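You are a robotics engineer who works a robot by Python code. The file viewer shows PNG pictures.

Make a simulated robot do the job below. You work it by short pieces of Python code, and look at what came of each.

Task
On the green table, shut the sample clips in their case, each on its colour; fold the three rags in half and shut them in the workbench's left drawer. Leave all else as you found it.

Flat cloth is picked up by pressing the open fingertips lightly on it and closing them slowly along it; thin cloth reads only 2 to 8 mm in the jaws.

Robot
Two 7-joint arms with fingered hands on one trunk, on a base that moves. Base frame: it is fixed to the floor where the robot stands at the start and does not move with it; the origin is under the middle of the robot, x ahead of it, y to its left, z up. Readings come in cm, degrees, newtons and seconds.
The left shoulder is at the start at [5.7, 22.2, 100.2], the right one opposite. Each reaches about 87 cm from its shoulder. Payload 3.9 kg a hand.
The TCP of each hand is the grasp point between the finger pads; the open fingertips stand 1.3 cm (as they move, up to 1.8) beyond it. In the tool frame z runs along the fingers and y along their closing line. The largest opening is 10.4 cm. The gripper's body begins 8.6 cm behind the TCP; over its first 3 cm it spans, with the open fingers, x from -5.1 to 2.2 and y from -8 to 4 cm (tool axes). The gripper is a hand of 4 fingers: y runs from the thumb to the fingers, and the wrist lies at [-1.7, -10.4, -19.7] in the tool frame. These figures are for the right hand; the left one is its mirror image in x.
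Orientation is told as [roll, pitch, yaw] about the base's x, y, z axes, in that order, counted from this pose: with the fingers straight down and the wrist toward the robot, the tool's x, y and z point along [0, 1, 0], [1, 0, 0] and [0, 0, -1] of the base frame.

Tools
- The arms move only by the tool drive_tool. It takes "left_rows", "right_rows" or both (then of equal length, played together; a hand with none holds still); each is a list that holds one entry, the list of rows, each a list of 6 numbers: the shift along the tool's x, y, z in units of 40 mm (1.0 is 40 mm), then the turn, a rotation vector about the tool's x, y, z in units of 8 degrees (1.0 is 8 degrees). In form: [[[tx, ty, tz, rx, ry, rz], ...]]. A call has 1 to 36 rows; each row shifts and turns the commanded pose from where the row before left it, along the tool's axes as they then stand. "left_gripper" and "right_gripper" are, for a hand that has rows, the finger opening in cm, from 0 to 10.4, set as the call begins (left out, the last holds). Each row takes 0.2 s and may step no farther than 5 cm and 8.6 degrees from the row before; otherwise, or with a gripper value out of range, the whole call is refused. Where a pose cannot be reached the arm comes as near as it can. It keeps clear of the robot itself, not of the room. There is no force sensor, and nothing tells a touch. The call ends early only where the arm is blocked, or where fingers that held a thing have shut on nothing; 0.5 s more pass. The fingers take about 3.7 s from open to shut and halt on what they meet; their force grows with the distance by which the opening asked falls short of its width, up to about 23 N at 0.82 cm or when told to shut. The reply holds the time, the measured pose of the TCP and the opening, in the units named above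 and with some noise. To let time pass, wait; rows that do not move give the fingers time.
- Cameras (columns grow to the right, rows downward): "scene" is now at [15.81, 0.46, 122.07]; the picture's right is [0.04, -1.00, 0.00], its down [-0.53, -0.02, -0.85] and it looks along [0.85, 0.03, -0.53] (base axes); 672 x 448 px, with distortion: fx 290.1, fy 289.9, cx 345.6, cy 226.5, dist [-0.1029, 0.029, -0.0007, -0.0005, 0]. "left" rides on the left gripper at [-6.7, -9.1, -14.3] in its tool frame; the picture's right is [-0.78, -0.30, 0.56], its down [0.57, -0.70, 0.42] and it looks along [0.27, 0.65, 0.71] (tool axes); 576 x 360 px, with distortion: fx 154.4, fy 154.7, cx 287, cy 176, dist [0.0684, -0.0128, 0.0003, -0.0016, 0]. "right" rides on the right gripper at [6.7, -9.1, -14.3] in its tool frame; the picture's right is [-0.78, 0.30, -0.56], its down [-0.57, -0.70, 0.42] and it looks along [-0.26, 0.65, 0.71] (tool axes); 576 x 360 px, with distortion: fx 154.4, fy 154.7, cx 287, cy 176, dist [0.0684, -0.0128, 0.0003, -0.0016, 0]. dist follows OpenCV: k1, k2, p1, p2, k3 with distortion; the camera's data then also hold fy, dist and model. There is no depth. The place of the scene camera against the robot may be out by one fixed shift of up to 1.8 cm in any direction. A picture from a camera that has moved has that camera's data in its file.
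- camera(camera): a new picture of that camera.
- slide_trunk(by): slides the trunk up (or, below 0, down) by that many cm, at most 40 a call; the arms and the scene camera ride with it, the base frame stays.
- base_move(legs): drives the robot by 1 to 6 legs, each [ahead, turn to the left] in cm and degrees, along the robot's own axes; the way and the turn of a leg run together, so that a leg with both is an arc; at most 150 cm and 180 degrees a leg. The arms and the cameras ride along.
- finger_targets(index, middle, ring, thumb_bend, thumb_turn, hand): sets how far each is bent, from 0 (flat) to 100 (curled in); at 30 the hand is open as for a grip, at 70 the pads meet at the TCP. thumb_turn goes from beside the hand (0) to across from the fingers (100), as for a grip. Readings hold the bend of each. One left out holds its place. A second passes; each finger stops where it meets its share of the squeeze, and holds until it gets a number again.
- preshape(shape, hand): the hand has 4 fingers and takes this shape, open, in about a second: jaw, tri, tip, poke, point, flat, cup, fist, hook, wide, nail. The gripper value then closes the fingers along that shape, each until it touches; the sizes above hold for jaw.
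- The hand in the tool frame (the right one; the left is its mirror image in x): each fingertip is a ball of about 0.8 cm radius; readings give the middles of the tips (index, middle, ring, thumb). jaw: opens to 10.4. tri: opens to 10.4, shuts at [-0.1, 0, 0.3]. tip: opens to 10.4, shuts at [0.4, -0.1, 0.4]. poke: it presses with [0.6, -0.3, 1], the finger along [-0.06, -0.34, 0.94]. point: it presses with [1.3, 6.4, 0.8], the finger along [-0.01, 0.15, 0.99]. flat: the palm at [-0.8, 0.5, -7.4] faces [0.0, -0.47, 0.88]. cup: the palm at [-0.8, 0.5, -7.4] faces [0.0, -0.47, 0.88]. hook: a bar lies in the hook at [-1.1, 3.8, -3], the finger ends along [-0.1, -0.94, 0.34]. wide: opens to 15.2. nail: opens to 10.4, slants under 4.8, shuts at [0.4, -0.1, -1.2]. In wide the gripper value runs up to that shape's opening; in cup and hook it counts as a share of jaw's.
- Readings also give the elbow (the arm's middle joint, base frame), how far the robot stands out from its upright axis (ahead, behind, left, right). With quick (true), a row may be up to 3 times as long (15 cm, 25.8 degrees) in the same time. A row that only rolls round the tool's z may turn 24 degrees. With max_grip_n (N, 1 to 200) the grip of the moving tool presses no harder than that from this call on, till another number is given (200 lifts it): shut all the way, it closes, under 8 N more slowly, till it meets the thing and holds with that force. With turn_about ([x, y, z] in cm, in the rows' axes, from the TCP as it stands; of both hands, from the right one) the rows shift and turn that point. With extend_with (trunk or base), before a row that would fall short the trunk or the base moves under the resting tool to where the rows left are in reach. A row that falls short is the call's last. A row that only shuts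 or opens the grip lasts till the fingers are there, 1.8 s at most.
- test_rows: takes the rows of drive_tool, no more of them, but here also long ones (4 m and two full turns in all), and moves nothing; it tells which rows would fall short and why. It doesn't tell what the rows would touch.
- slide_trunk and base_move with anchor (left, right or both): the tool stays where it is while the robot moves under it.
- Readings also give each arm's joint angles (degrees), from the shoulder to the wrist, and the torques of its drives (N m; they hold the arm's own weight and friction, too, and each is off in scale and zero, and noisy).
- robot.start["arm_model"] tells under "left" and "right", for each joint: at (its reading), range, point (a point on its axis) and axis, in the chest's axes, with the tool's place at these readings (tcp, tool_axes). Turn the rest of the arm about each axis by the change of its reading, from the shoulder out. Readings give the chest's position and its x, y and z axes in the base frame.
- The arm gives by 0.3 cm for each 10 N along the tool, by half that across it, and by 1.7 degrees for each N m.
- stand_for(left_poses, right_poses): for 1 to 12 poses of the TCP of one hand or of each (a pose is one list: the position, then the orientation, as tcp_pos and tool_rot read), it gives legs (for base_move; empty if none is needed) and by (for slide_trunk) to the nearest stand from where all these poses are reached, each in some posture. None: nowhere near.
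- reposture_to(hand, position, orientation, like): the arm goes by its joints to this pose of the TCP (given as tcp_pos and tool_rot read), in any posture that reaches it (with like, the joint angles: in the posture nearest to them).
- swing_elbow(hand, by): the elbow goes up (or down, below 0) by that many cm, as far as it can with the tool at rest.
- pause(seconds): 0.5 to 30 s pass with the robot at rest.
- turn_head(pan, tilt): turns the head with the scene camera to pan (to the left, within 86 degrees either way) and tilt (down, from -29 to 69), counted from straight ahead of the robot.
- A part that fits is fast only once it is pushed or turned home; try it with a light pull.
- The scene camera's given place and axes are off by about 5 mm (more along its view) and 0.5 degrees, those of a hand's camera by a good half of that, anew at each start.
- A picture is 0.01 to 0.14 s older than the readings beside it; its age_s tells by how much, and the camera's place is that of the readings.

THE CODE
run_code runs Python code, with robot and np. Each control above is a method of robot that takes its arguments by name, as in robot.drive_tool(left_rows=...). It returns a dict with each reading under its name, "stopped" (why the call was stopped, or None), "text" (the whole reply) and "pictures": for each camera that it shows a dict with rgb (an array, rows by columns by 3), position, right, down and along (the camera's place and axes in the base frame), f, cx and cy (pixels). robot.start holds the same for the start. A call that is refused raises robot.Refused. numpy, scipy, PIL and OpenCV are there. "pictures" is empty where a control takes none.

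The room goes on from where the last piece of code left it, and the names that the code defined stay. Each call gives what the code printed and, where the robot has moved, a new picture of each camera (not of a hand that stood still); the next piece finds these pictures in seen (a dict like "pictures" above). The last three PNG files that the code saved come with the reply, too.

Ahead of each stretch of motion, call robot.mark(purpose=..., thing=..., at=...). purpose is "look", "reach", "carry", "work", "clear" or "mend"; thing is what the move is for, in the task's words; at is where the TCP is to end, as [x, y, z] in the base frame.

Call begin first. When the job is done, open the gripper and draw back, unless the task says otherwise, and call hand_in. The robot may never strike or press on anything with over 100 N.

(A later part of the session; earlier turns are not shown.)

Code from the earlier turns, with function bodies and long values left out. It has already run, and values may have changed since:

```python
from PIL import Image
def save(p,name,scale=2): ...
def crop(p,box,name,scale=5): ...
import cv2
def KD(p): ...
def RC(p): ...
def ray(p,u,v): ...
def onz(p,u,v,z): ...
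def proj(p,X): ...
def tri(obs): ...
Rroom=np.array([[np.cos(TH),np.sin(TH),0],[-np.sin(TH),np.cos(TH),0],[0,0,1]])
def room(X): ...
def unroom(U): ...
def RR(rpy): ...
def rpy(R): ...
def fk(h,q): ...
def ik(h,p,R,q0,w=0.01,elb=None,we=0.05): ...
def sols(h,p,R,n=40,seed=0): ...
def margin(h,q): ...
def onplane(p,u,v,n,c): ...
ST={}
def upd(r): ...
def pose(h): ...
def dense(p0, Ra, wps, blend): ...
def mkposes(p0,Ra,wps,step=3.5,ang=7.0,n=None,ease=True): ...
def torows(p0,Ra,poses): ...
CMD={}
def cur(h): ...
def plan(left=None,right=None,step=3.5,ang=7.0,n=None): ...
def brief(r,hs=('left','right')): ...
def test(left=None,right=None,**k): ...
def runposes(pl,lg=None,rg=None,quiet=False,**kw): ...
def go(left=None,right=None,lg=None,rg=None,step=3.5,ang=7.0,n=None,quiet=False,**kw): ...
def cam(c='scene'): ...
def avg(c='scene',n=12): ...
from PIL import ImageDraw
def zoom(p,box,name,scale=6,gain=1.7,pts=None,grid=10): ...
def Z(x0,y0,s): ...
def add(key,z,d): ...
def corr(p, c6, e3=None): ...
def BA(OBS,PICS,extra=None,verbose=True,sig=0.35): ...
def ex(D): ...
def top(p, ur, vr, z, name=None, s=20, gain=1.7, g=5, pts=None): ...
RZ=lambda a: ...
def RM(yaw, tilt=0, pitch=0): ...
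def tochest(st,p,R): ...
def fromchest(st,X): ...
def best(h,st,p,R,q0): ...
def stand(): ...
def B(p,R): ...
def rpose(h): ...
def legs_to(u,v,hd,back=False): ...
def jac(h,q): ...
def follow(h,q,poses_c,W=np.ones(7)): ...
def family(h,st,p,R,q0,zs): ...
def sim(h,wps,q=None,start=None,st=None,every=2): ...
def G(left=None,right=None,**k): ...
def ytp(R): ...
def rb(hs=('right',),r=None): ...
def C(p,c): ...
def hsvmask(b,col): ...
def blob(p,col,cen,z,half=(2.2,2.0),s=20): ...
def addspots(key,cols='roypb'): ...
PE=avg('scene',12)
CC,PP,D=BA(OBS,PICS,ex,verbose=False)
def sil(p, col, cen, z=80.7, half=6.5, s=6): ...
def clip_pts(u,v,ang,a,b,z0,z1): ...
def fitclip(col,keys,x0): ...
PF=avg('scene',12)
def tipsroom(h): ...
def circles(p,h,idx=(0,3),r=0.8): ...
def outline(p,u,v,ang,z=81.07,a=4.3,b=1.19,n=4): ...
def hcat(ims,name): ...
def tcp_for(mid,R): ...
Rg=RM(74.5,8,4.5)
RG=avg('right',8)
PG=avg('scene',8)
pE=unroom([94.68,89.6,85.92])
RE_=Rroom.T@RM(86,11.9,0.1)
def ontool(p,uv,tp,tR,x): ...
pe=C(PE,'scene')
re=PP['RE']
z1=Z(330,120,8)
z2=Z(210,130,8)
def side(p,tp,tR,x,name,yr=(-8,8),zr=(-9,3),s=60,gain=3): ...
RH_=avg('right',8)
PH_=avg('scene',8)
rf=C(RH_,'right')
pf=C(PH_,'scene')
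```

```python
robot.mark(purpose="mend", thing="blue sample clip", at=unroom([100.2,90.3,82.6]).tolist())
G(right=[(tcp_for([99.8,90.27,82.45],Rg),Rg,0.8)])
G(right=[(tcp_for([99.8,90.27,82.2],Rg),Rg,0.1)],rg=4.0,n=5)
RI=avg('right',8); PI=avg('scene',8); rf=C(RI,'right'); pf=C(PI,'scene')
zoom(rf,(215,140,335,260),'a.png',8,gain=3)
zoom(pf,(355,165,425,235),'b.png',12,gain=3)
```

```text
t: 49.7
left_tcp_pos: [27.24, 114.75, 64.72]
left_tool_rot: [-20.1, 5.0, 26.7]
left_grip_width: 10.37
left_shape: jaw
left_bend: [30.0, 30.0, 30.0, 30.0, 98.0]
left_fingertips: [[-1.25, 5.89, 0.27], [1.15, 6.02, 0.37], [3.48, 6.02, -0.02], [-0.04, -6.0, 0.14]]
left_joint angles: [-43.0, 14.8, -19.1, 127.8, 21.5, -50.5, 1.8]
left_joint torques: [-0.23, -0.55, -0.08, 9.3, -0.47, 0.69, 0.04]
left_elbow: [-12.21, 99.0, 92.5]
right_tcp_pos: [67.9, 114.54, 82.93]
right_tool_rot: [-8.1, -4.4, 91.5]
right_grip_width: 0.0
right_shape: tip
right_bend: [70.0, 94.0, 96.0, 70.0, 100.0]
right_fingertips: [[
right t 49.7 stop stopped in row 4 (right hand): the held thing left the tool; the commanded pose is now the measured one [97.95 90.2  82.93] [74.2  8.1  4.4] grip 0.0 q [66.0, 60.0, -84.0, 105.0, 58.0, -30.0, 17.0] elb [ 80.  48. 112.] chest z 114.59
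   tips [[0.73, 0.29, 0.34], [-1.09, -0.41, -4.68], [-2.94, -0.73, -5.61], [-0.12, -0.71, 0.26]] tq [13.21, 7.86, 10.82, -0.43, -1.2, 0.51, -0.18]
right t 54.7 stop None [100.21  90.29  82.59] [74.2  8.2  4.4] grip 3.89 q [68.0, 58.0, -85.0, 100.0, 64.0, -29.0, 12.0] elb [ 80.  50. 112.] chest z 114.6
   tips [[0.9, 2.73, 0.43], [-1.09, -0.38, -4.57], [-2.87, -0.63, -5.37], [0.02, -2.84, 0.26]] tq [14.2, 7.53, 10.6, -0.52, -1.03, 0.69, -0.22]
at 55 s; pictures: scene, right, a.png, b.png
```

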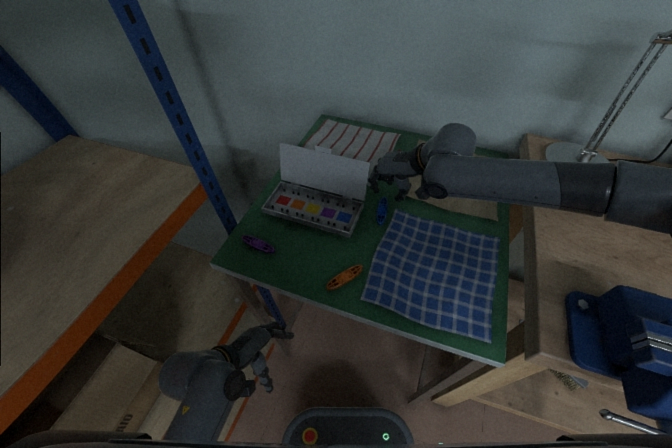

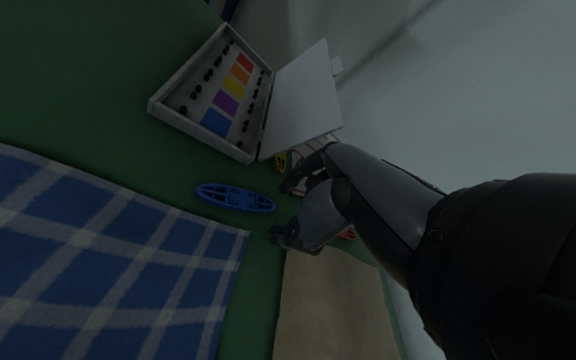

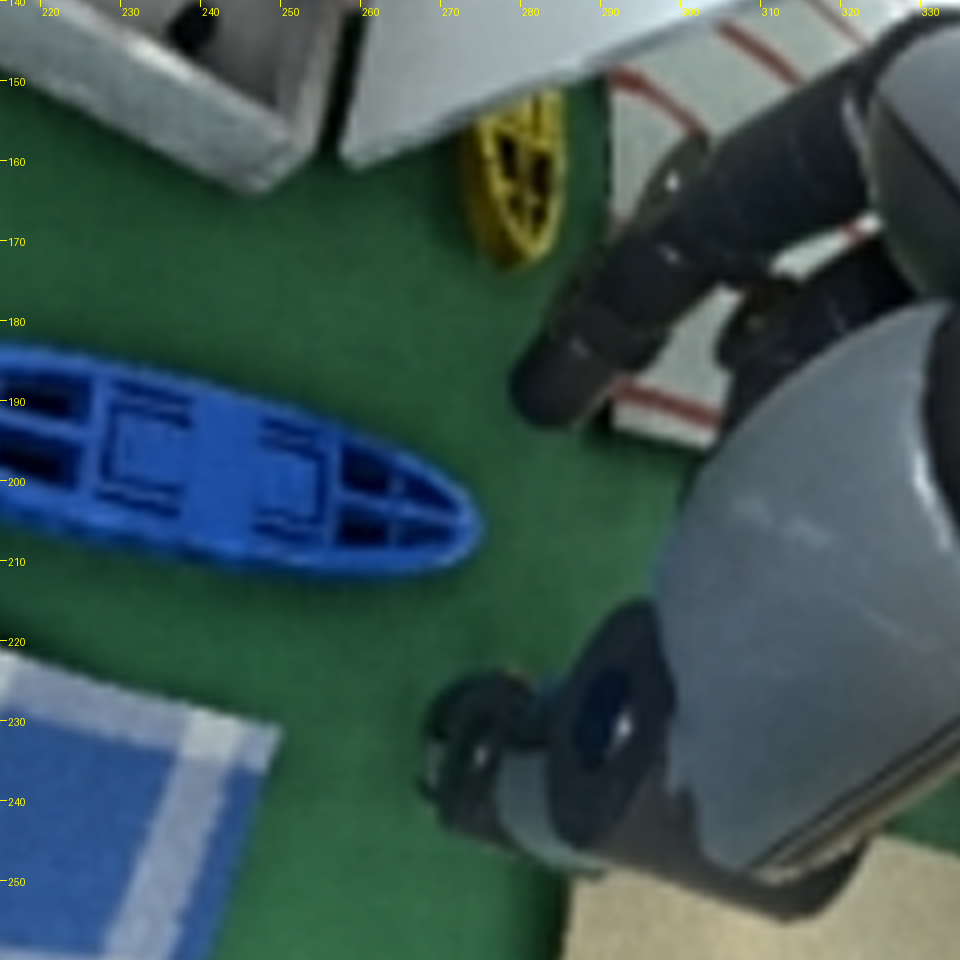

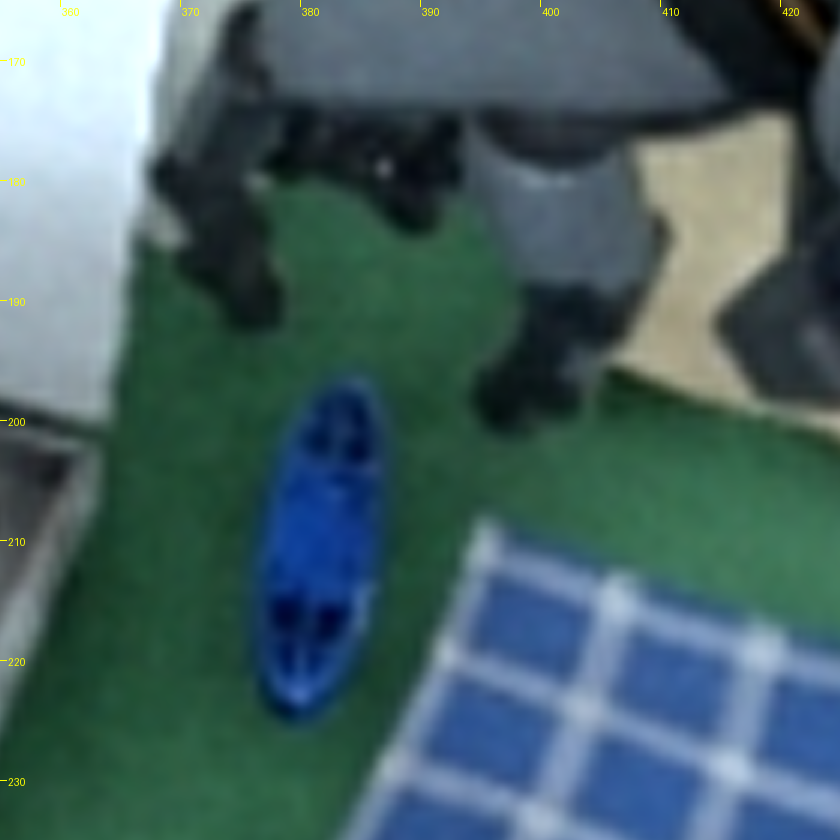

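```python
class Halt(Exception): pass
def runposes(pl,lg=None,rg=None,quiet=False,**kw):
    N=len(list(pl.values())[0]); i=0
    while i<N:
        a={h+'_rows':[torows(*cur(h),ps[i:i+36])] for h,ps in pl.items()}
        if i==0:
            if lg is not None: a['left_gripper']=lg
            if rg is not None: a['right_gripper']=rg
        r=upd(robot.drive_tool(**a,**kw))
        for h,ps in pl.items(): CMD[h]=ps[i:i+36][-1]
        if r['stopped']:
            CMD.clear(); rb(tuple(pl)); raise Halt(r['stopped'])
        i+=36
    return r
i1=top(C(RI,'right'),(89,105),(84,100),81.07,'a.png',s=50,gain=2.8,g=1)
print(blob(C(RI,'right'),'b',(95.5,90.5),81.0,half=(5.5,2.6)))
robot.mark(purpose="mend", thing="blue sample clip", at=unroom([100.2,90.3,81.5]).tolist())
G(right=[(tcp_for([99.8,90.4,81.0],Rg),Rg,0.3)])
print('cmd',room(CMD['right'][0]),'tips',tipsroom('right')[[0,3]])
RJ=avg('right',12); PJ=avg('scene',12)
zoom(RJ,(255,165,315,255),'b.png',11,gain=3.5)
zoom(PJ,(362,175,412,215),'c.png',20,gain=3.5)
```

```text
(array([95.51, 90.04, 81.  ]), np.float64(9.071728754768316), array([8.97, 2.52]))
right t 56.0 stop None [100.21  90.51  81.83] [74.3  8.3  4.2] grip 4.02 q [67.0, 57.0, -85.0, 99.0, 63.0, -28.0, 12.0] elb [ 80.  50. 112.] chest z 114.62
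   tips [[0.9, 2.73, 0.43], [-1.09, -0.38, -4.57], [-2.87, -0.63, -5.37], [-0.13, -3.02, 0.26]] tq [11.16, 5.82, 7.28, -0.74, -0.49, 0.11, -0.18]
cmd [100.15  90.38  81.43] tips [[100.13  93.4   81.48]
 [ 99.59  87.58  81.37]]
at 56 s; pictures: scene, right, a.png, b.png, c.png
```

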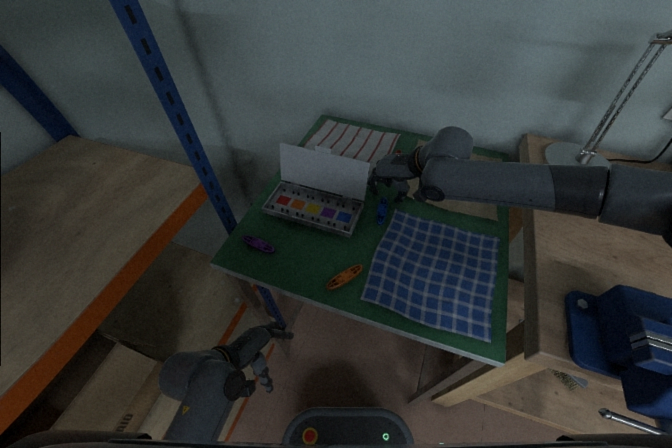

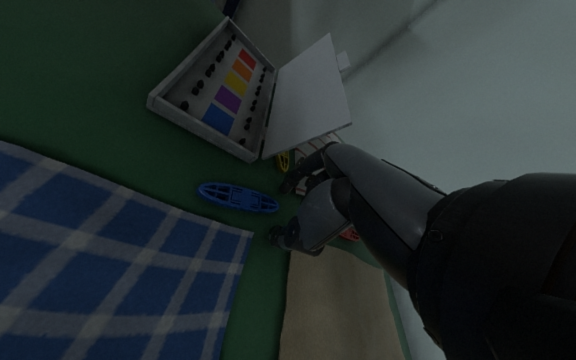

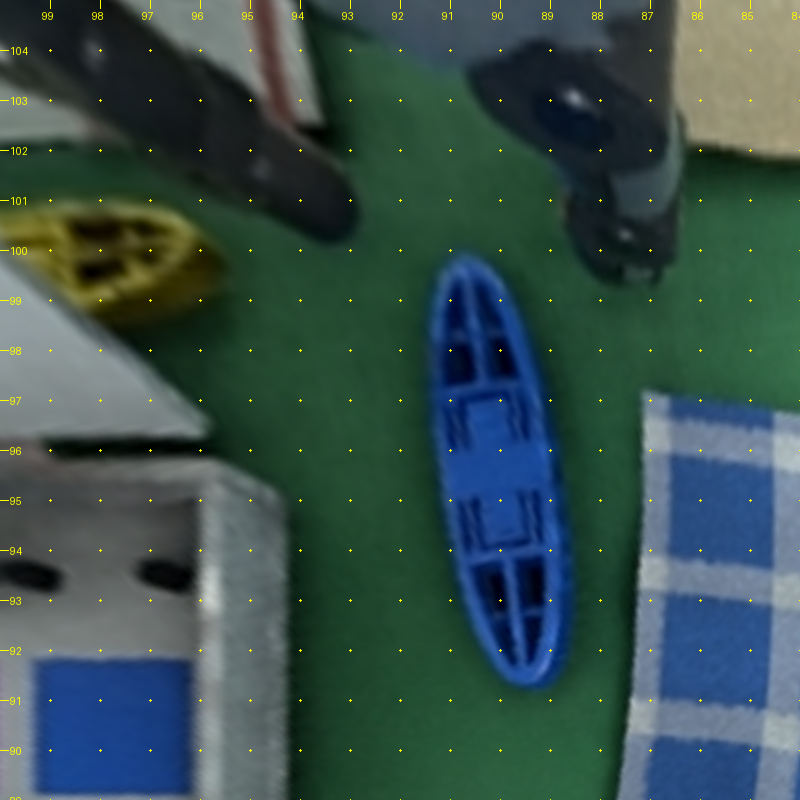

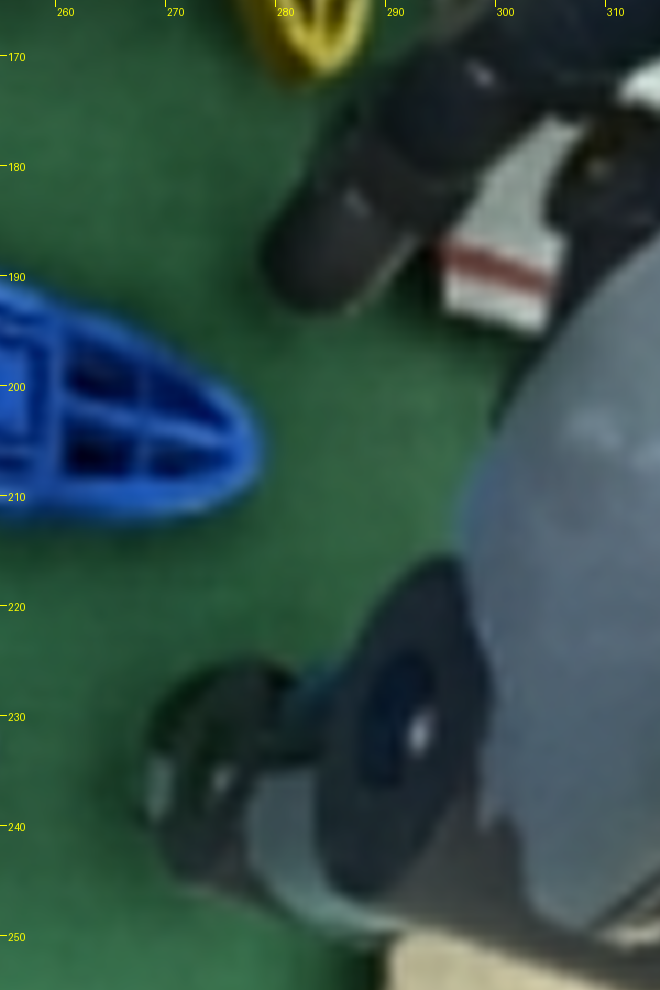

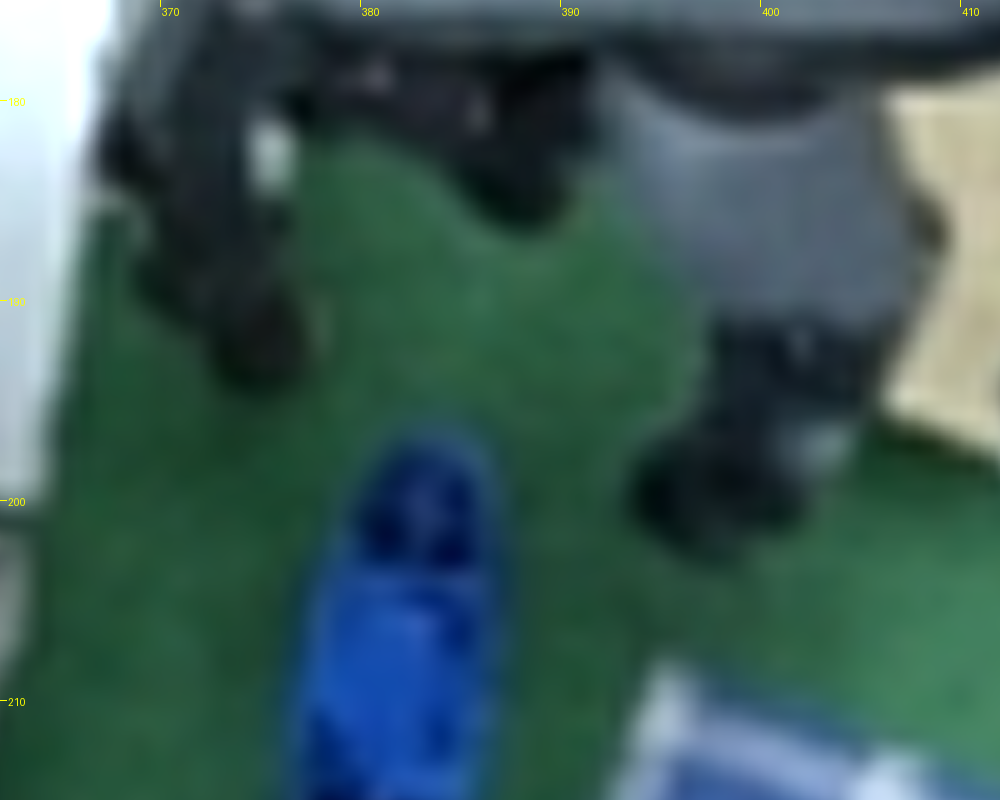

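```python
R2=RM(78,8,-4)
th=np.array([0.0,-2.85,0.26])
G(right=[(np.array([99.7,87.65,81.42])-R2@th,R2,0.3)],ang=2)
print('cmd',room(CMD['right'][0]),'tips',tipsroom('right')[[0,3]])
RJ=avg('right',12); PJ=avg('scene',12)
zoom(RJ,(255,165,315,255),'b.png',11,gain=3.5)
zoom(PJ,(362,175,412,215),'c.png',20,gain=3.5)
```

```text
right t 57.4 stop None [100.36  90.72  81.95] [77.9  8.2 -3.3] grip 4.02 q [72.0, 53.0, -86.0, 95.0, 74.0, -36.0, 3.0] elb [ 81.  52. 113.] chest z 114.6
   tips [[0.81, 2.6, 0.4], [-1.09, -0.38, -4.57], [-2.87, -0.63, -5.37], [0.03, -2.87, 0.27]] tq [10.97, 7.41, 6.38, -0.64, -0.57, -0.59, -0.26]
cmd [100.29  90.45  81.48] tips [[100.19  93.38  81.29]
 [ 99.74  87.9   81.84]]
at 57 s; pictures: scene, right, b.png, c.png
```

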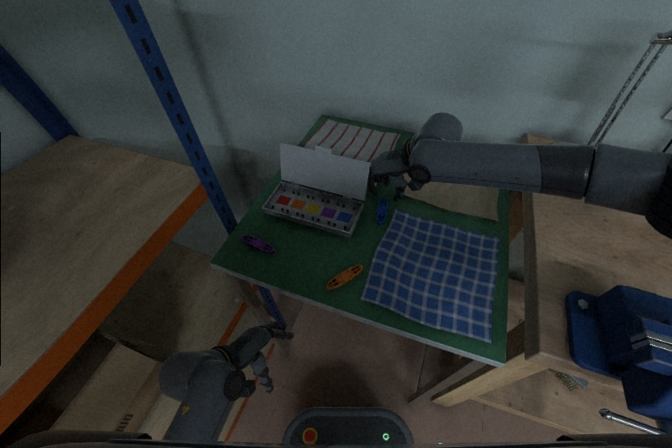

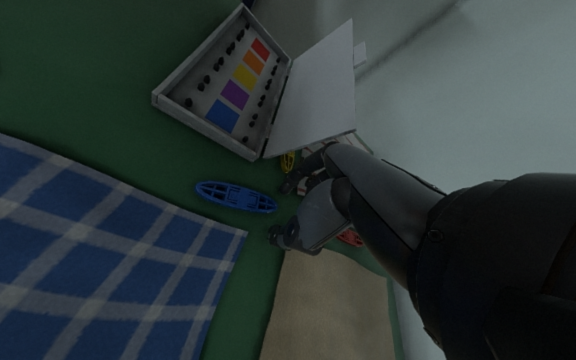

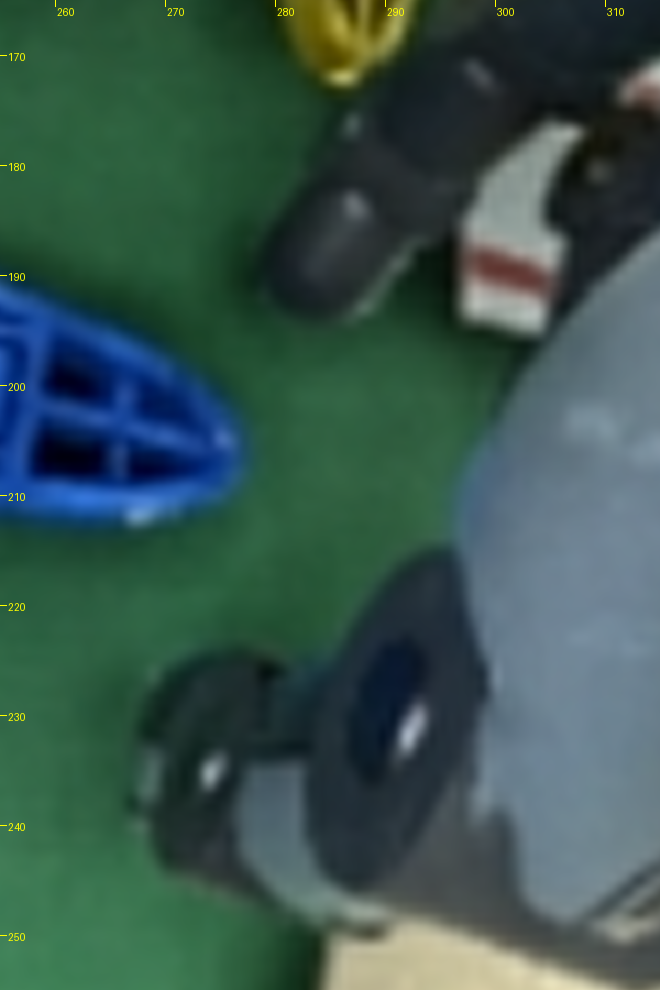

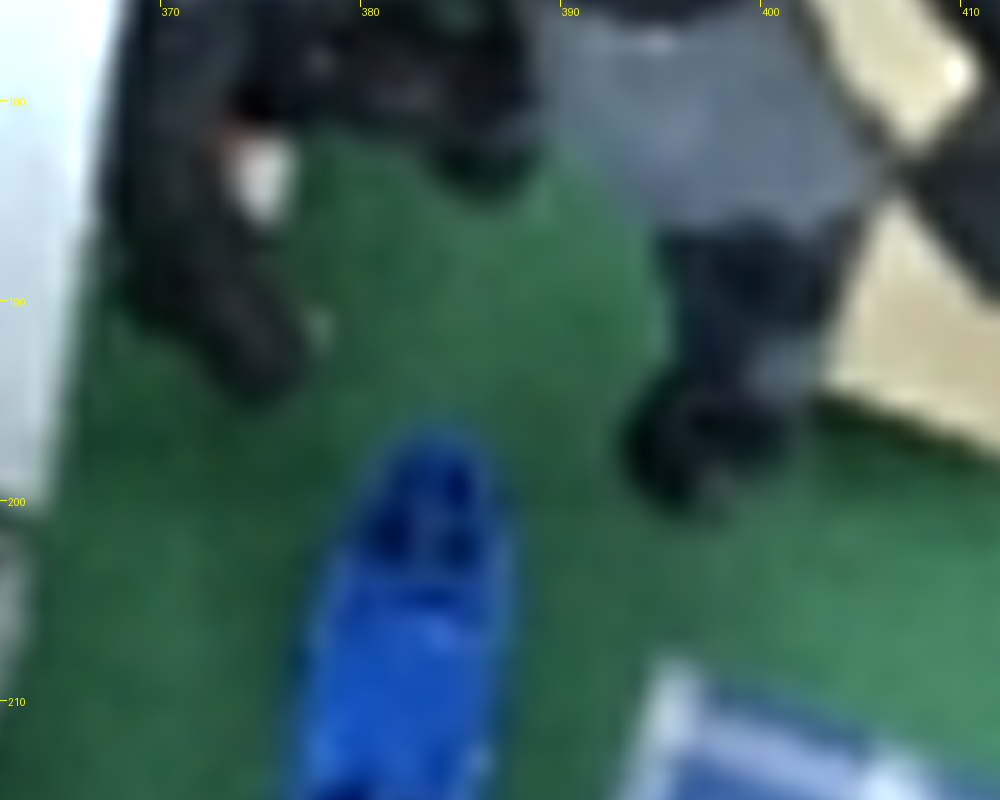

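```python
robot.mark(purpose="mend", thing="blue sample clip", at=unroom([101.7,90.6,81.8]).tolist())
R3=RM(76,2,2)
G(right=[(tcp_for([99.4,90.6,81.9],R3),R3,0.4),(tcp_for([97.6,90.6,81.8],R3),R3,0.6),(tcp_for([97.6,90.6,81.35],R3),R3,0.3)],rg=3.1,ang=4)
G(right=[(tcp_for([97.6,90.6,81.3],R3),R3,0.3)],rg=0,max_grip_n=3,n=4)
print(tipsroom('right')[[0,3]])
RJ=avg('right',8); zoom(RJ,(215,150,325,250),'b.png',8,gain=3.5)
```

```text
right t 59.7 stop None [98.05 90.68 81.7 ] [75.9  2.   1.8] grip 3.02 q [70.0, 57.0, -85.0, 99.0, 78.0, -31.0, 4.0] elb [ 80.  50. 113.] chest z 114.53
   tips [[0.91, 2.21, 0.38], [-1.05, -0.28, -4.56], [-2.87, -0.63, -5.37], [-0.02, -2.38, 0.27]] tq [13.52, 7.12, 10.76, -0.16, -0.86, 0.85, -0.18]
right t 61.4 stop None [98.06 90.71 81.71] [76.   2.1  1.8] grip 1.51 q [70.0, 57.0, -85.0, 99.0, 77.0, -31.0, 4.0] elb [ 81.  50. 113.] chest z 114.53
   tips [[0.79, 1.33, 0.32], [-1.07, -0.29, -5.12], [-3.01, -0.61, -5.86], [-0.05, -1.78, 0.26]] tq [13.13, 7.15, 9.85, -0.69, -0.96, 0.41, -0.17]
[[97.63 92.19 81.4 ]
 [97.69 88.97 81.4 ]]
at 61 s; pictures: scene, right, b.png
```

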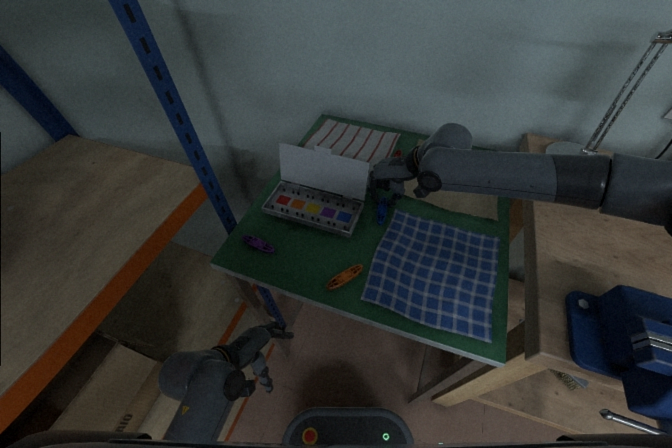

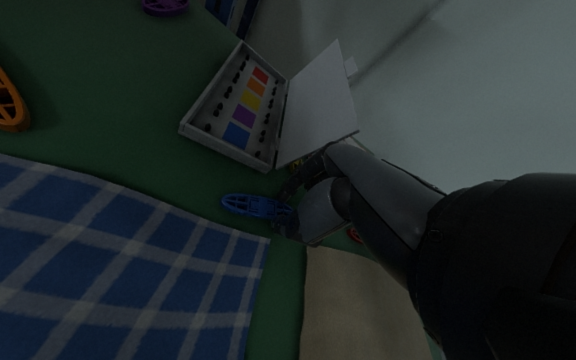

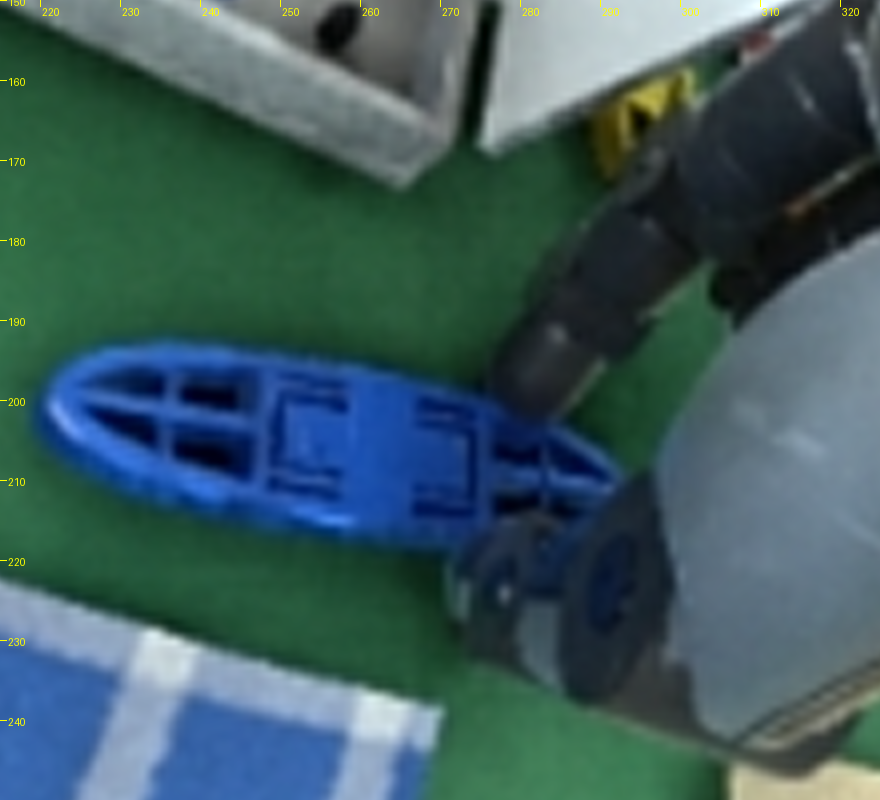

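```python
R4=RM(70,2,2)
G(right=[(tcp_for([101.6,90.7,81.3],R4),R4,0.6)],ang=2)
RJ=avg('right',6); top(C(RJ,'right'),(89,107),(84,100),81.07,'a.png',s=45,gain=2.8,g=1);
```

```text
right t 63.1 stop None [102.05  90.77  81.73] [69.9  2.1  1.8] grip 1.51 q [70.0, 54.0, -84.0, 92.0, 78.0, -32.0, 6.0] elb [ 81.  52. 112.] chest z 114.53
   tips [[0.79, 1.33, 0.32], [-1.07, -0.29, -5.12], [-3.01, -0.61, -5.86], [-0.05, -1.81, 0.27]] tq [14.49, 7.88, 10.23, -0.71, -1.15, 0.58, -0.16]
at 63 s; pictures: scene, right, a.png
```

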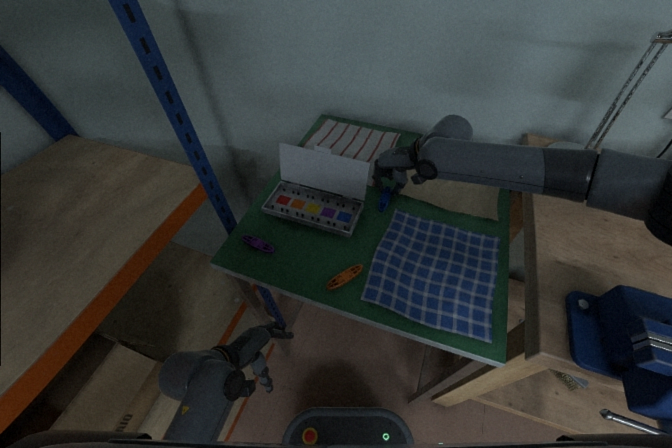

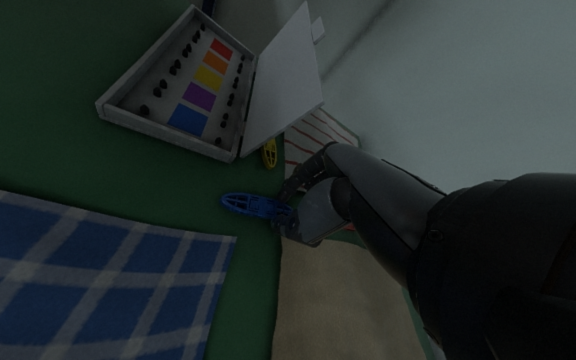

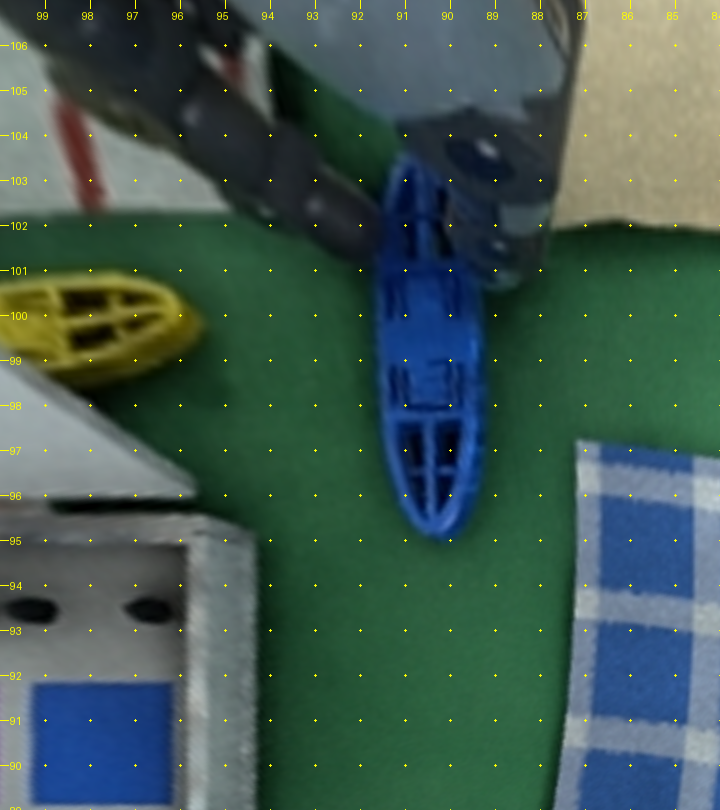

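```python
robot.mark(purpose="reach", thing="blue sample clip", at=unroom([99.8,90.7,80.0]).tolist())
Rn=RM(79,2,0)
G(right=[(tcp_for([101.6,90.7,81.45],R4),R4,0.05),(tcp_for([101.0,90.6,83.6],R4),R4,0.8)],rg=3.2,max_grip_n=200)
upd(robot.preshape(shape='nail',hand='right'))
MIDN=np.array([0.41,-0.09,-1.25])
def tn(mid,R): return np.array(mid,float)-R@MIDN
G(right=[(tn([99.9,90.5,84.4],Rn),Rn,0.15)],rg=3.4,ang=1.5)
RJ=avg('right',8); PJ=avg('scene',8); rf=C(RJ,'right')
top(rf,(89,107),(84,100),81.07,'a.png',s=45,gain=2.8,g=1);
zoom(rf,(235,150,335,260),'b.png',9,gain=3,pts=circles(rf,'right'))
print(blob(C(PJ,'scene'),'b',(99.4,90.5),81.0,half=(5.5,2.6)))
```

```text
right t 65.8 stop None [101.39  90.7   83.99] [69.9  2.2  1.8] grip 3.08 q [72.0, 56.0, -84.0, 95.0, 78.0, -33.0, 8.0] elb [ 81.  51. 114.] chest z 114.62
   tips [[0.9, 2.34, 0.52], [-1.15, -0.38, -4.65], [-3.0, -0.66, -5.45], [0.0, -2.49, 0.29]] tq [14.34, 7.8, 10.75, -1.12, -1.01, 0.61, -0.21]
right t 69.0 stop None [100.41  90.63  83.11] [79.   2.1 -0.1] grip 3.46 q [72.0, 54.0, -82.0, 93.0, 89.0, -36.0, -9.0] elb [ 81.  52. 113.] chest z 114.62
   tips [[0.89, 2.36, -1.2], [-1.15, -0.38, -4.65], [-3.0, -0.66, -5.45], [0.11, -2.64, -1.29]] tq [14.36, 8.65, 10.99, -0.91, -0.89, 0.51, -0.15]
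(array([99.3 , 90.49, 81.  ]), np.float64(3.256412120873989), array([9.05, 2.46]))
at 69 s; pictures: scene, right, a.png, b.png
```

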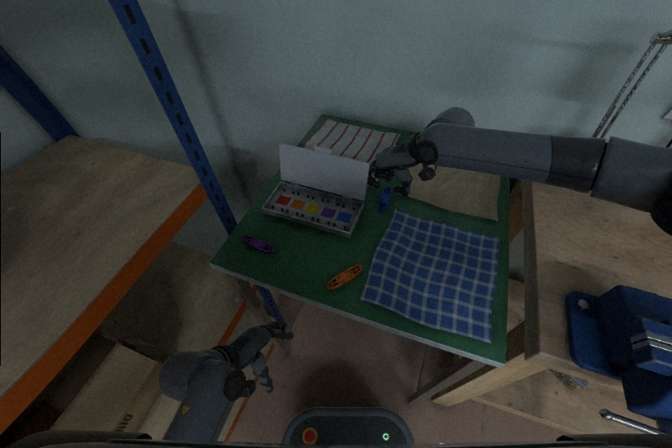

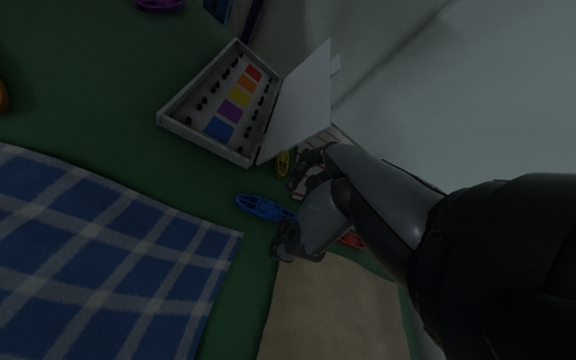

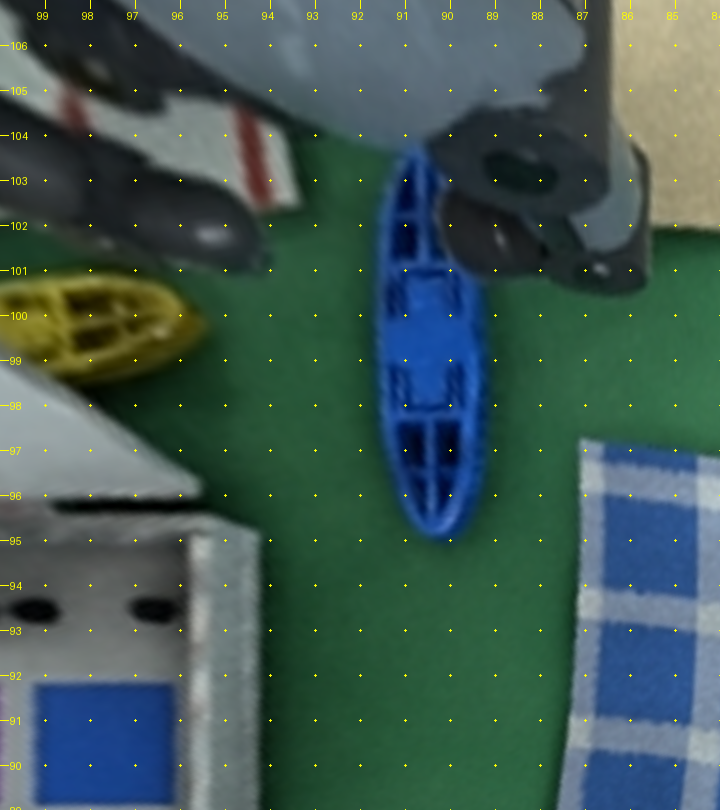

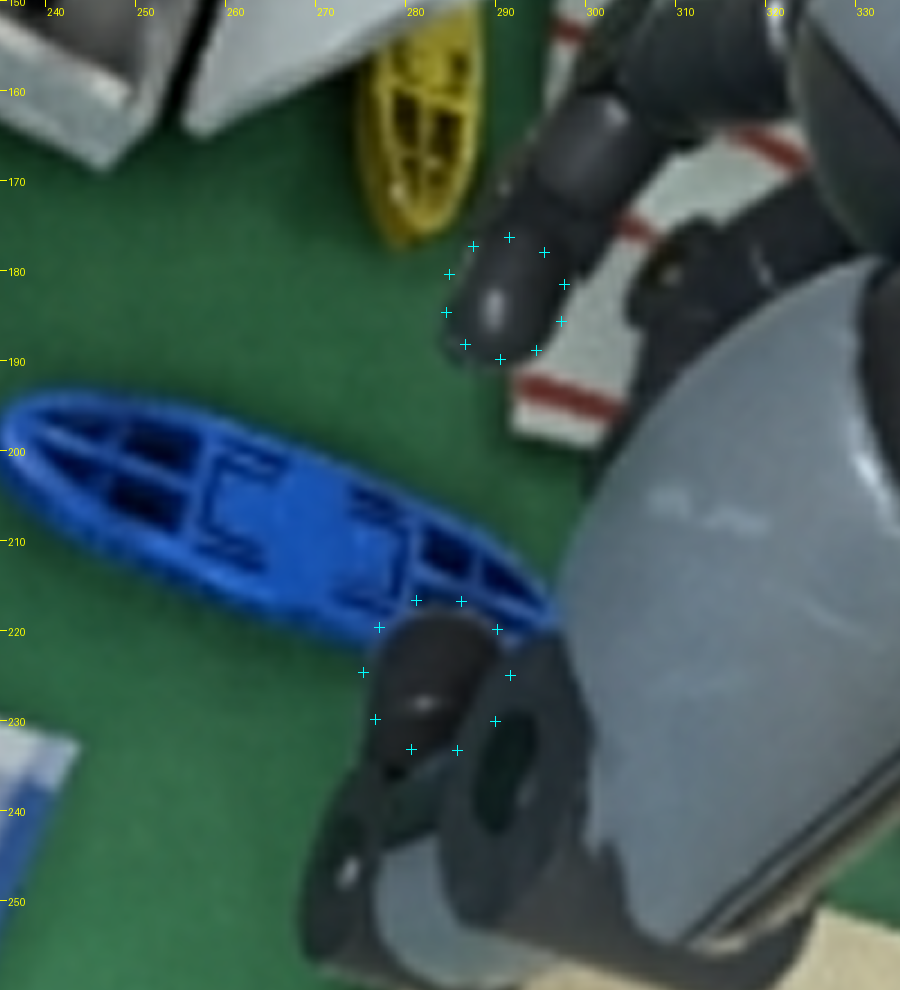

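```python
Rn=RM(80,2,0.5)
G(right=[(tn([99.5,90.65,82.0],Rn),Rn,0.9),(tn([99.5,90.65,81.15],Rn),Rn,0.3)])
def dz(h='right'): return rpose(h)[0]-room(CMD[h][0])
print('dev',dz(),'tips',tipsroom('right')[[0,3]])
```

```text
right t 70.6 stop None [100.03  90.79  79.91] [79.8  1.9  0.4] grip 3.46 q [69.0, 52.0, -83.0, 90.0, 88.0, -34.0, -11.0] elb [ 81.  52. 112.] chest z 114.62
   tips [[0.89, 2.36, -1.2], [-1.15, -0.38, -4.65], [-3.0, -0.66, -5.45], [0.11, -2.64, -1.29]] tq [14.12, 8.55, 9.94, -0.23, -1.01, 0.56, -0.15]
dev [ 0.07  0.12 -0.01] tips [[99.53 93.27 81.1 ]
 [99.41 88.21 81.18]]
at 71 s; pictures: scene, right
```

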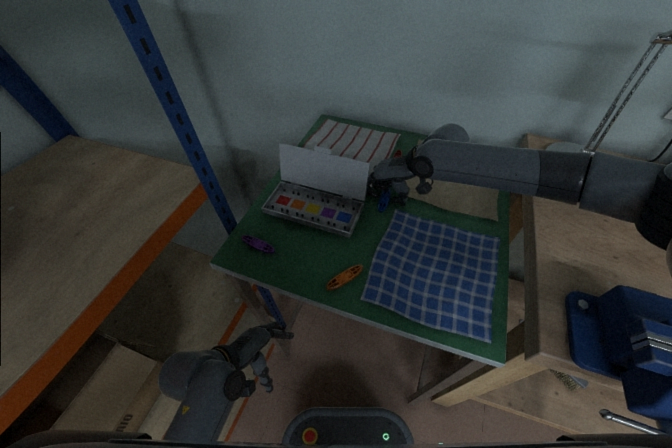

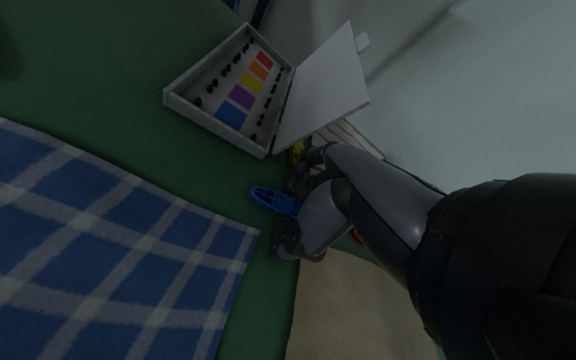

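```python
G(right=[(tn([99.45,90.6,80.95],Rn),Rn,0.2)])
print('dev',dz(),'tips',tipsroom('right')[[0,3]])
G(right=[(tn([99.45,90.6,80.95],Rn),Rn,0.2)],rg=0,max_grip_n=5)
print('dev',dz(),'tips',tipsroom('right')[[0,3]])
RJ=avg('right',8); PJ=avg('scene',8); zoom(RJ,(235,160,325,260),'b.png',9,gain=3.5); zoom(PJ,(355,165,425,225),'c.png',14,gain=3.5)
```

```text
right t 71.0 stop None [100.02  90.8   79.87] [79.7  1.9  0.4] grip 3.48 q [69.0, 52.0, -83.0, 90.0, 88.0, -34.0, -11.0] elb [ 81.  52. 111.] chest z 114.62
   tips [[0.89, 2.27, -1.29], [-1.15, -0.38, -4.65], [-3.0, -0.66, -5.45], [0.11, -2.64, -1.29]] tq [13.01, 7.54, 9.33, -0.84, -0.85, 0.26, -0.24]
dev [0.11 0.18 0.15] tips [[99.51 93.19 81.15]
 [99.4  88.22 81.14]]
right t 72.5 stop None [100.01  90.8   79.86] [79.7  1.9  0.4] grip 1.89 q [69.0, 52.0, -83.0, 90.0, 88.0, -34.0, -11.0] elb [ 81.  52. 111.] chest z 114.62
   tips [[0.87, 1.54, -1.21], [-1.13, -0.25, -4.97], [-2.96, -0.69, -5.89], [0.15, -1.84, -1.4]] tq [12.99, 8.08, 8.96, -0.75, -0.88, 0.21, -0.2]
dev [0.1  0.18 0.14] tips [[99.39 92.47 81.05]
 [99.49 89.02 81.24]]
at 73 s; pictures: scene, right, b.png, c.png
```

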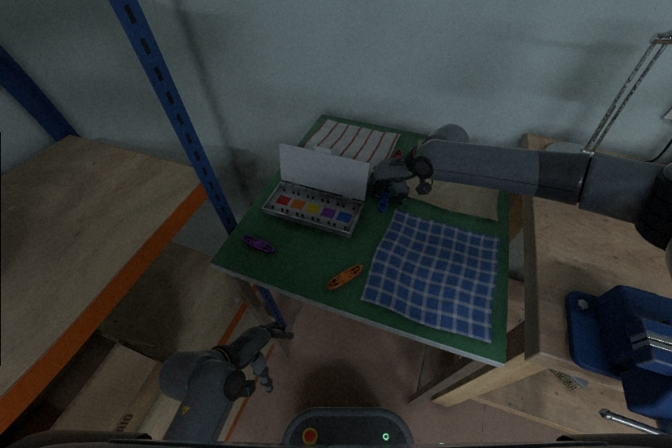

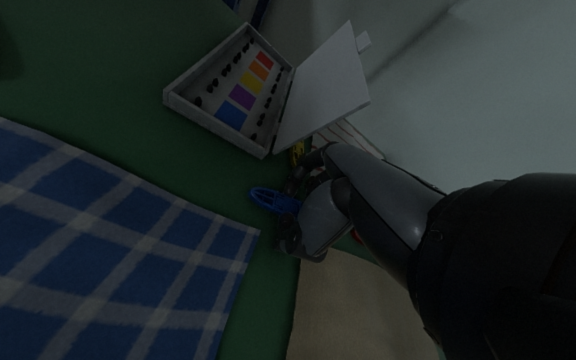

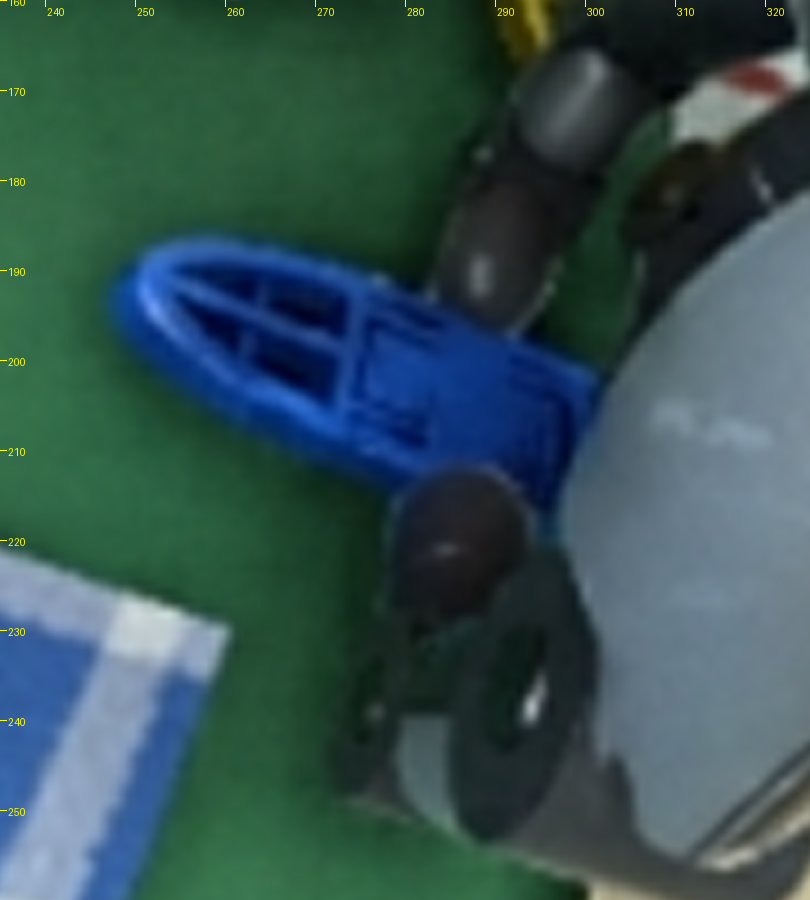

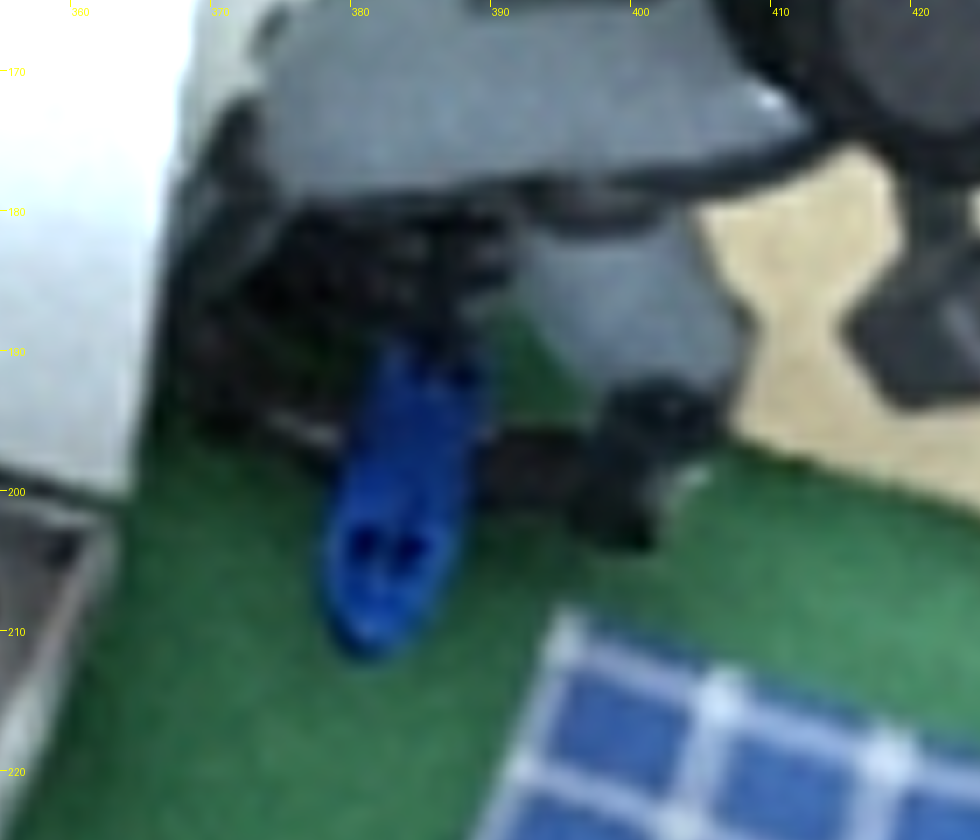

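```python
robot.mark(purpose="carry", thing="blue sample clip", at=unroom([90.9,98.0,81.3]).tolist())
RK0=RJ
G(right=[(tn([99.45,90.4,83.4],Rn),Rn,0.8)])
RJ=avg('right',8); PJ=avg('scene',8); zoom(RJ,(235,160,325,260),'b.png',9,gain=3.5); zoom(PJ,(355,165,425,225),'c.png',14,gain=3.5)
```

```text
right t 73.8 stop None [99.97 90.55 82.12] [79.8  1.9  0.3] grip 1.81 q [71.0, 55.0, -83.0, 93.0, 90.0, -35.0, -10.0] elb [ 81.  52. 113.] chest z 114.38
   tips [[0.87, 1.54, -1.21], [-1.12, -0.22, -5.47], [-3.07, -0.52, -6.16], [0.15, -1.84, -1.4]] tq [15.1, 8.81, 11.01, -0.72, -0.86, 0.49, -0.16]
at 74 s; pictures: scene, right, b.png, c.png
```

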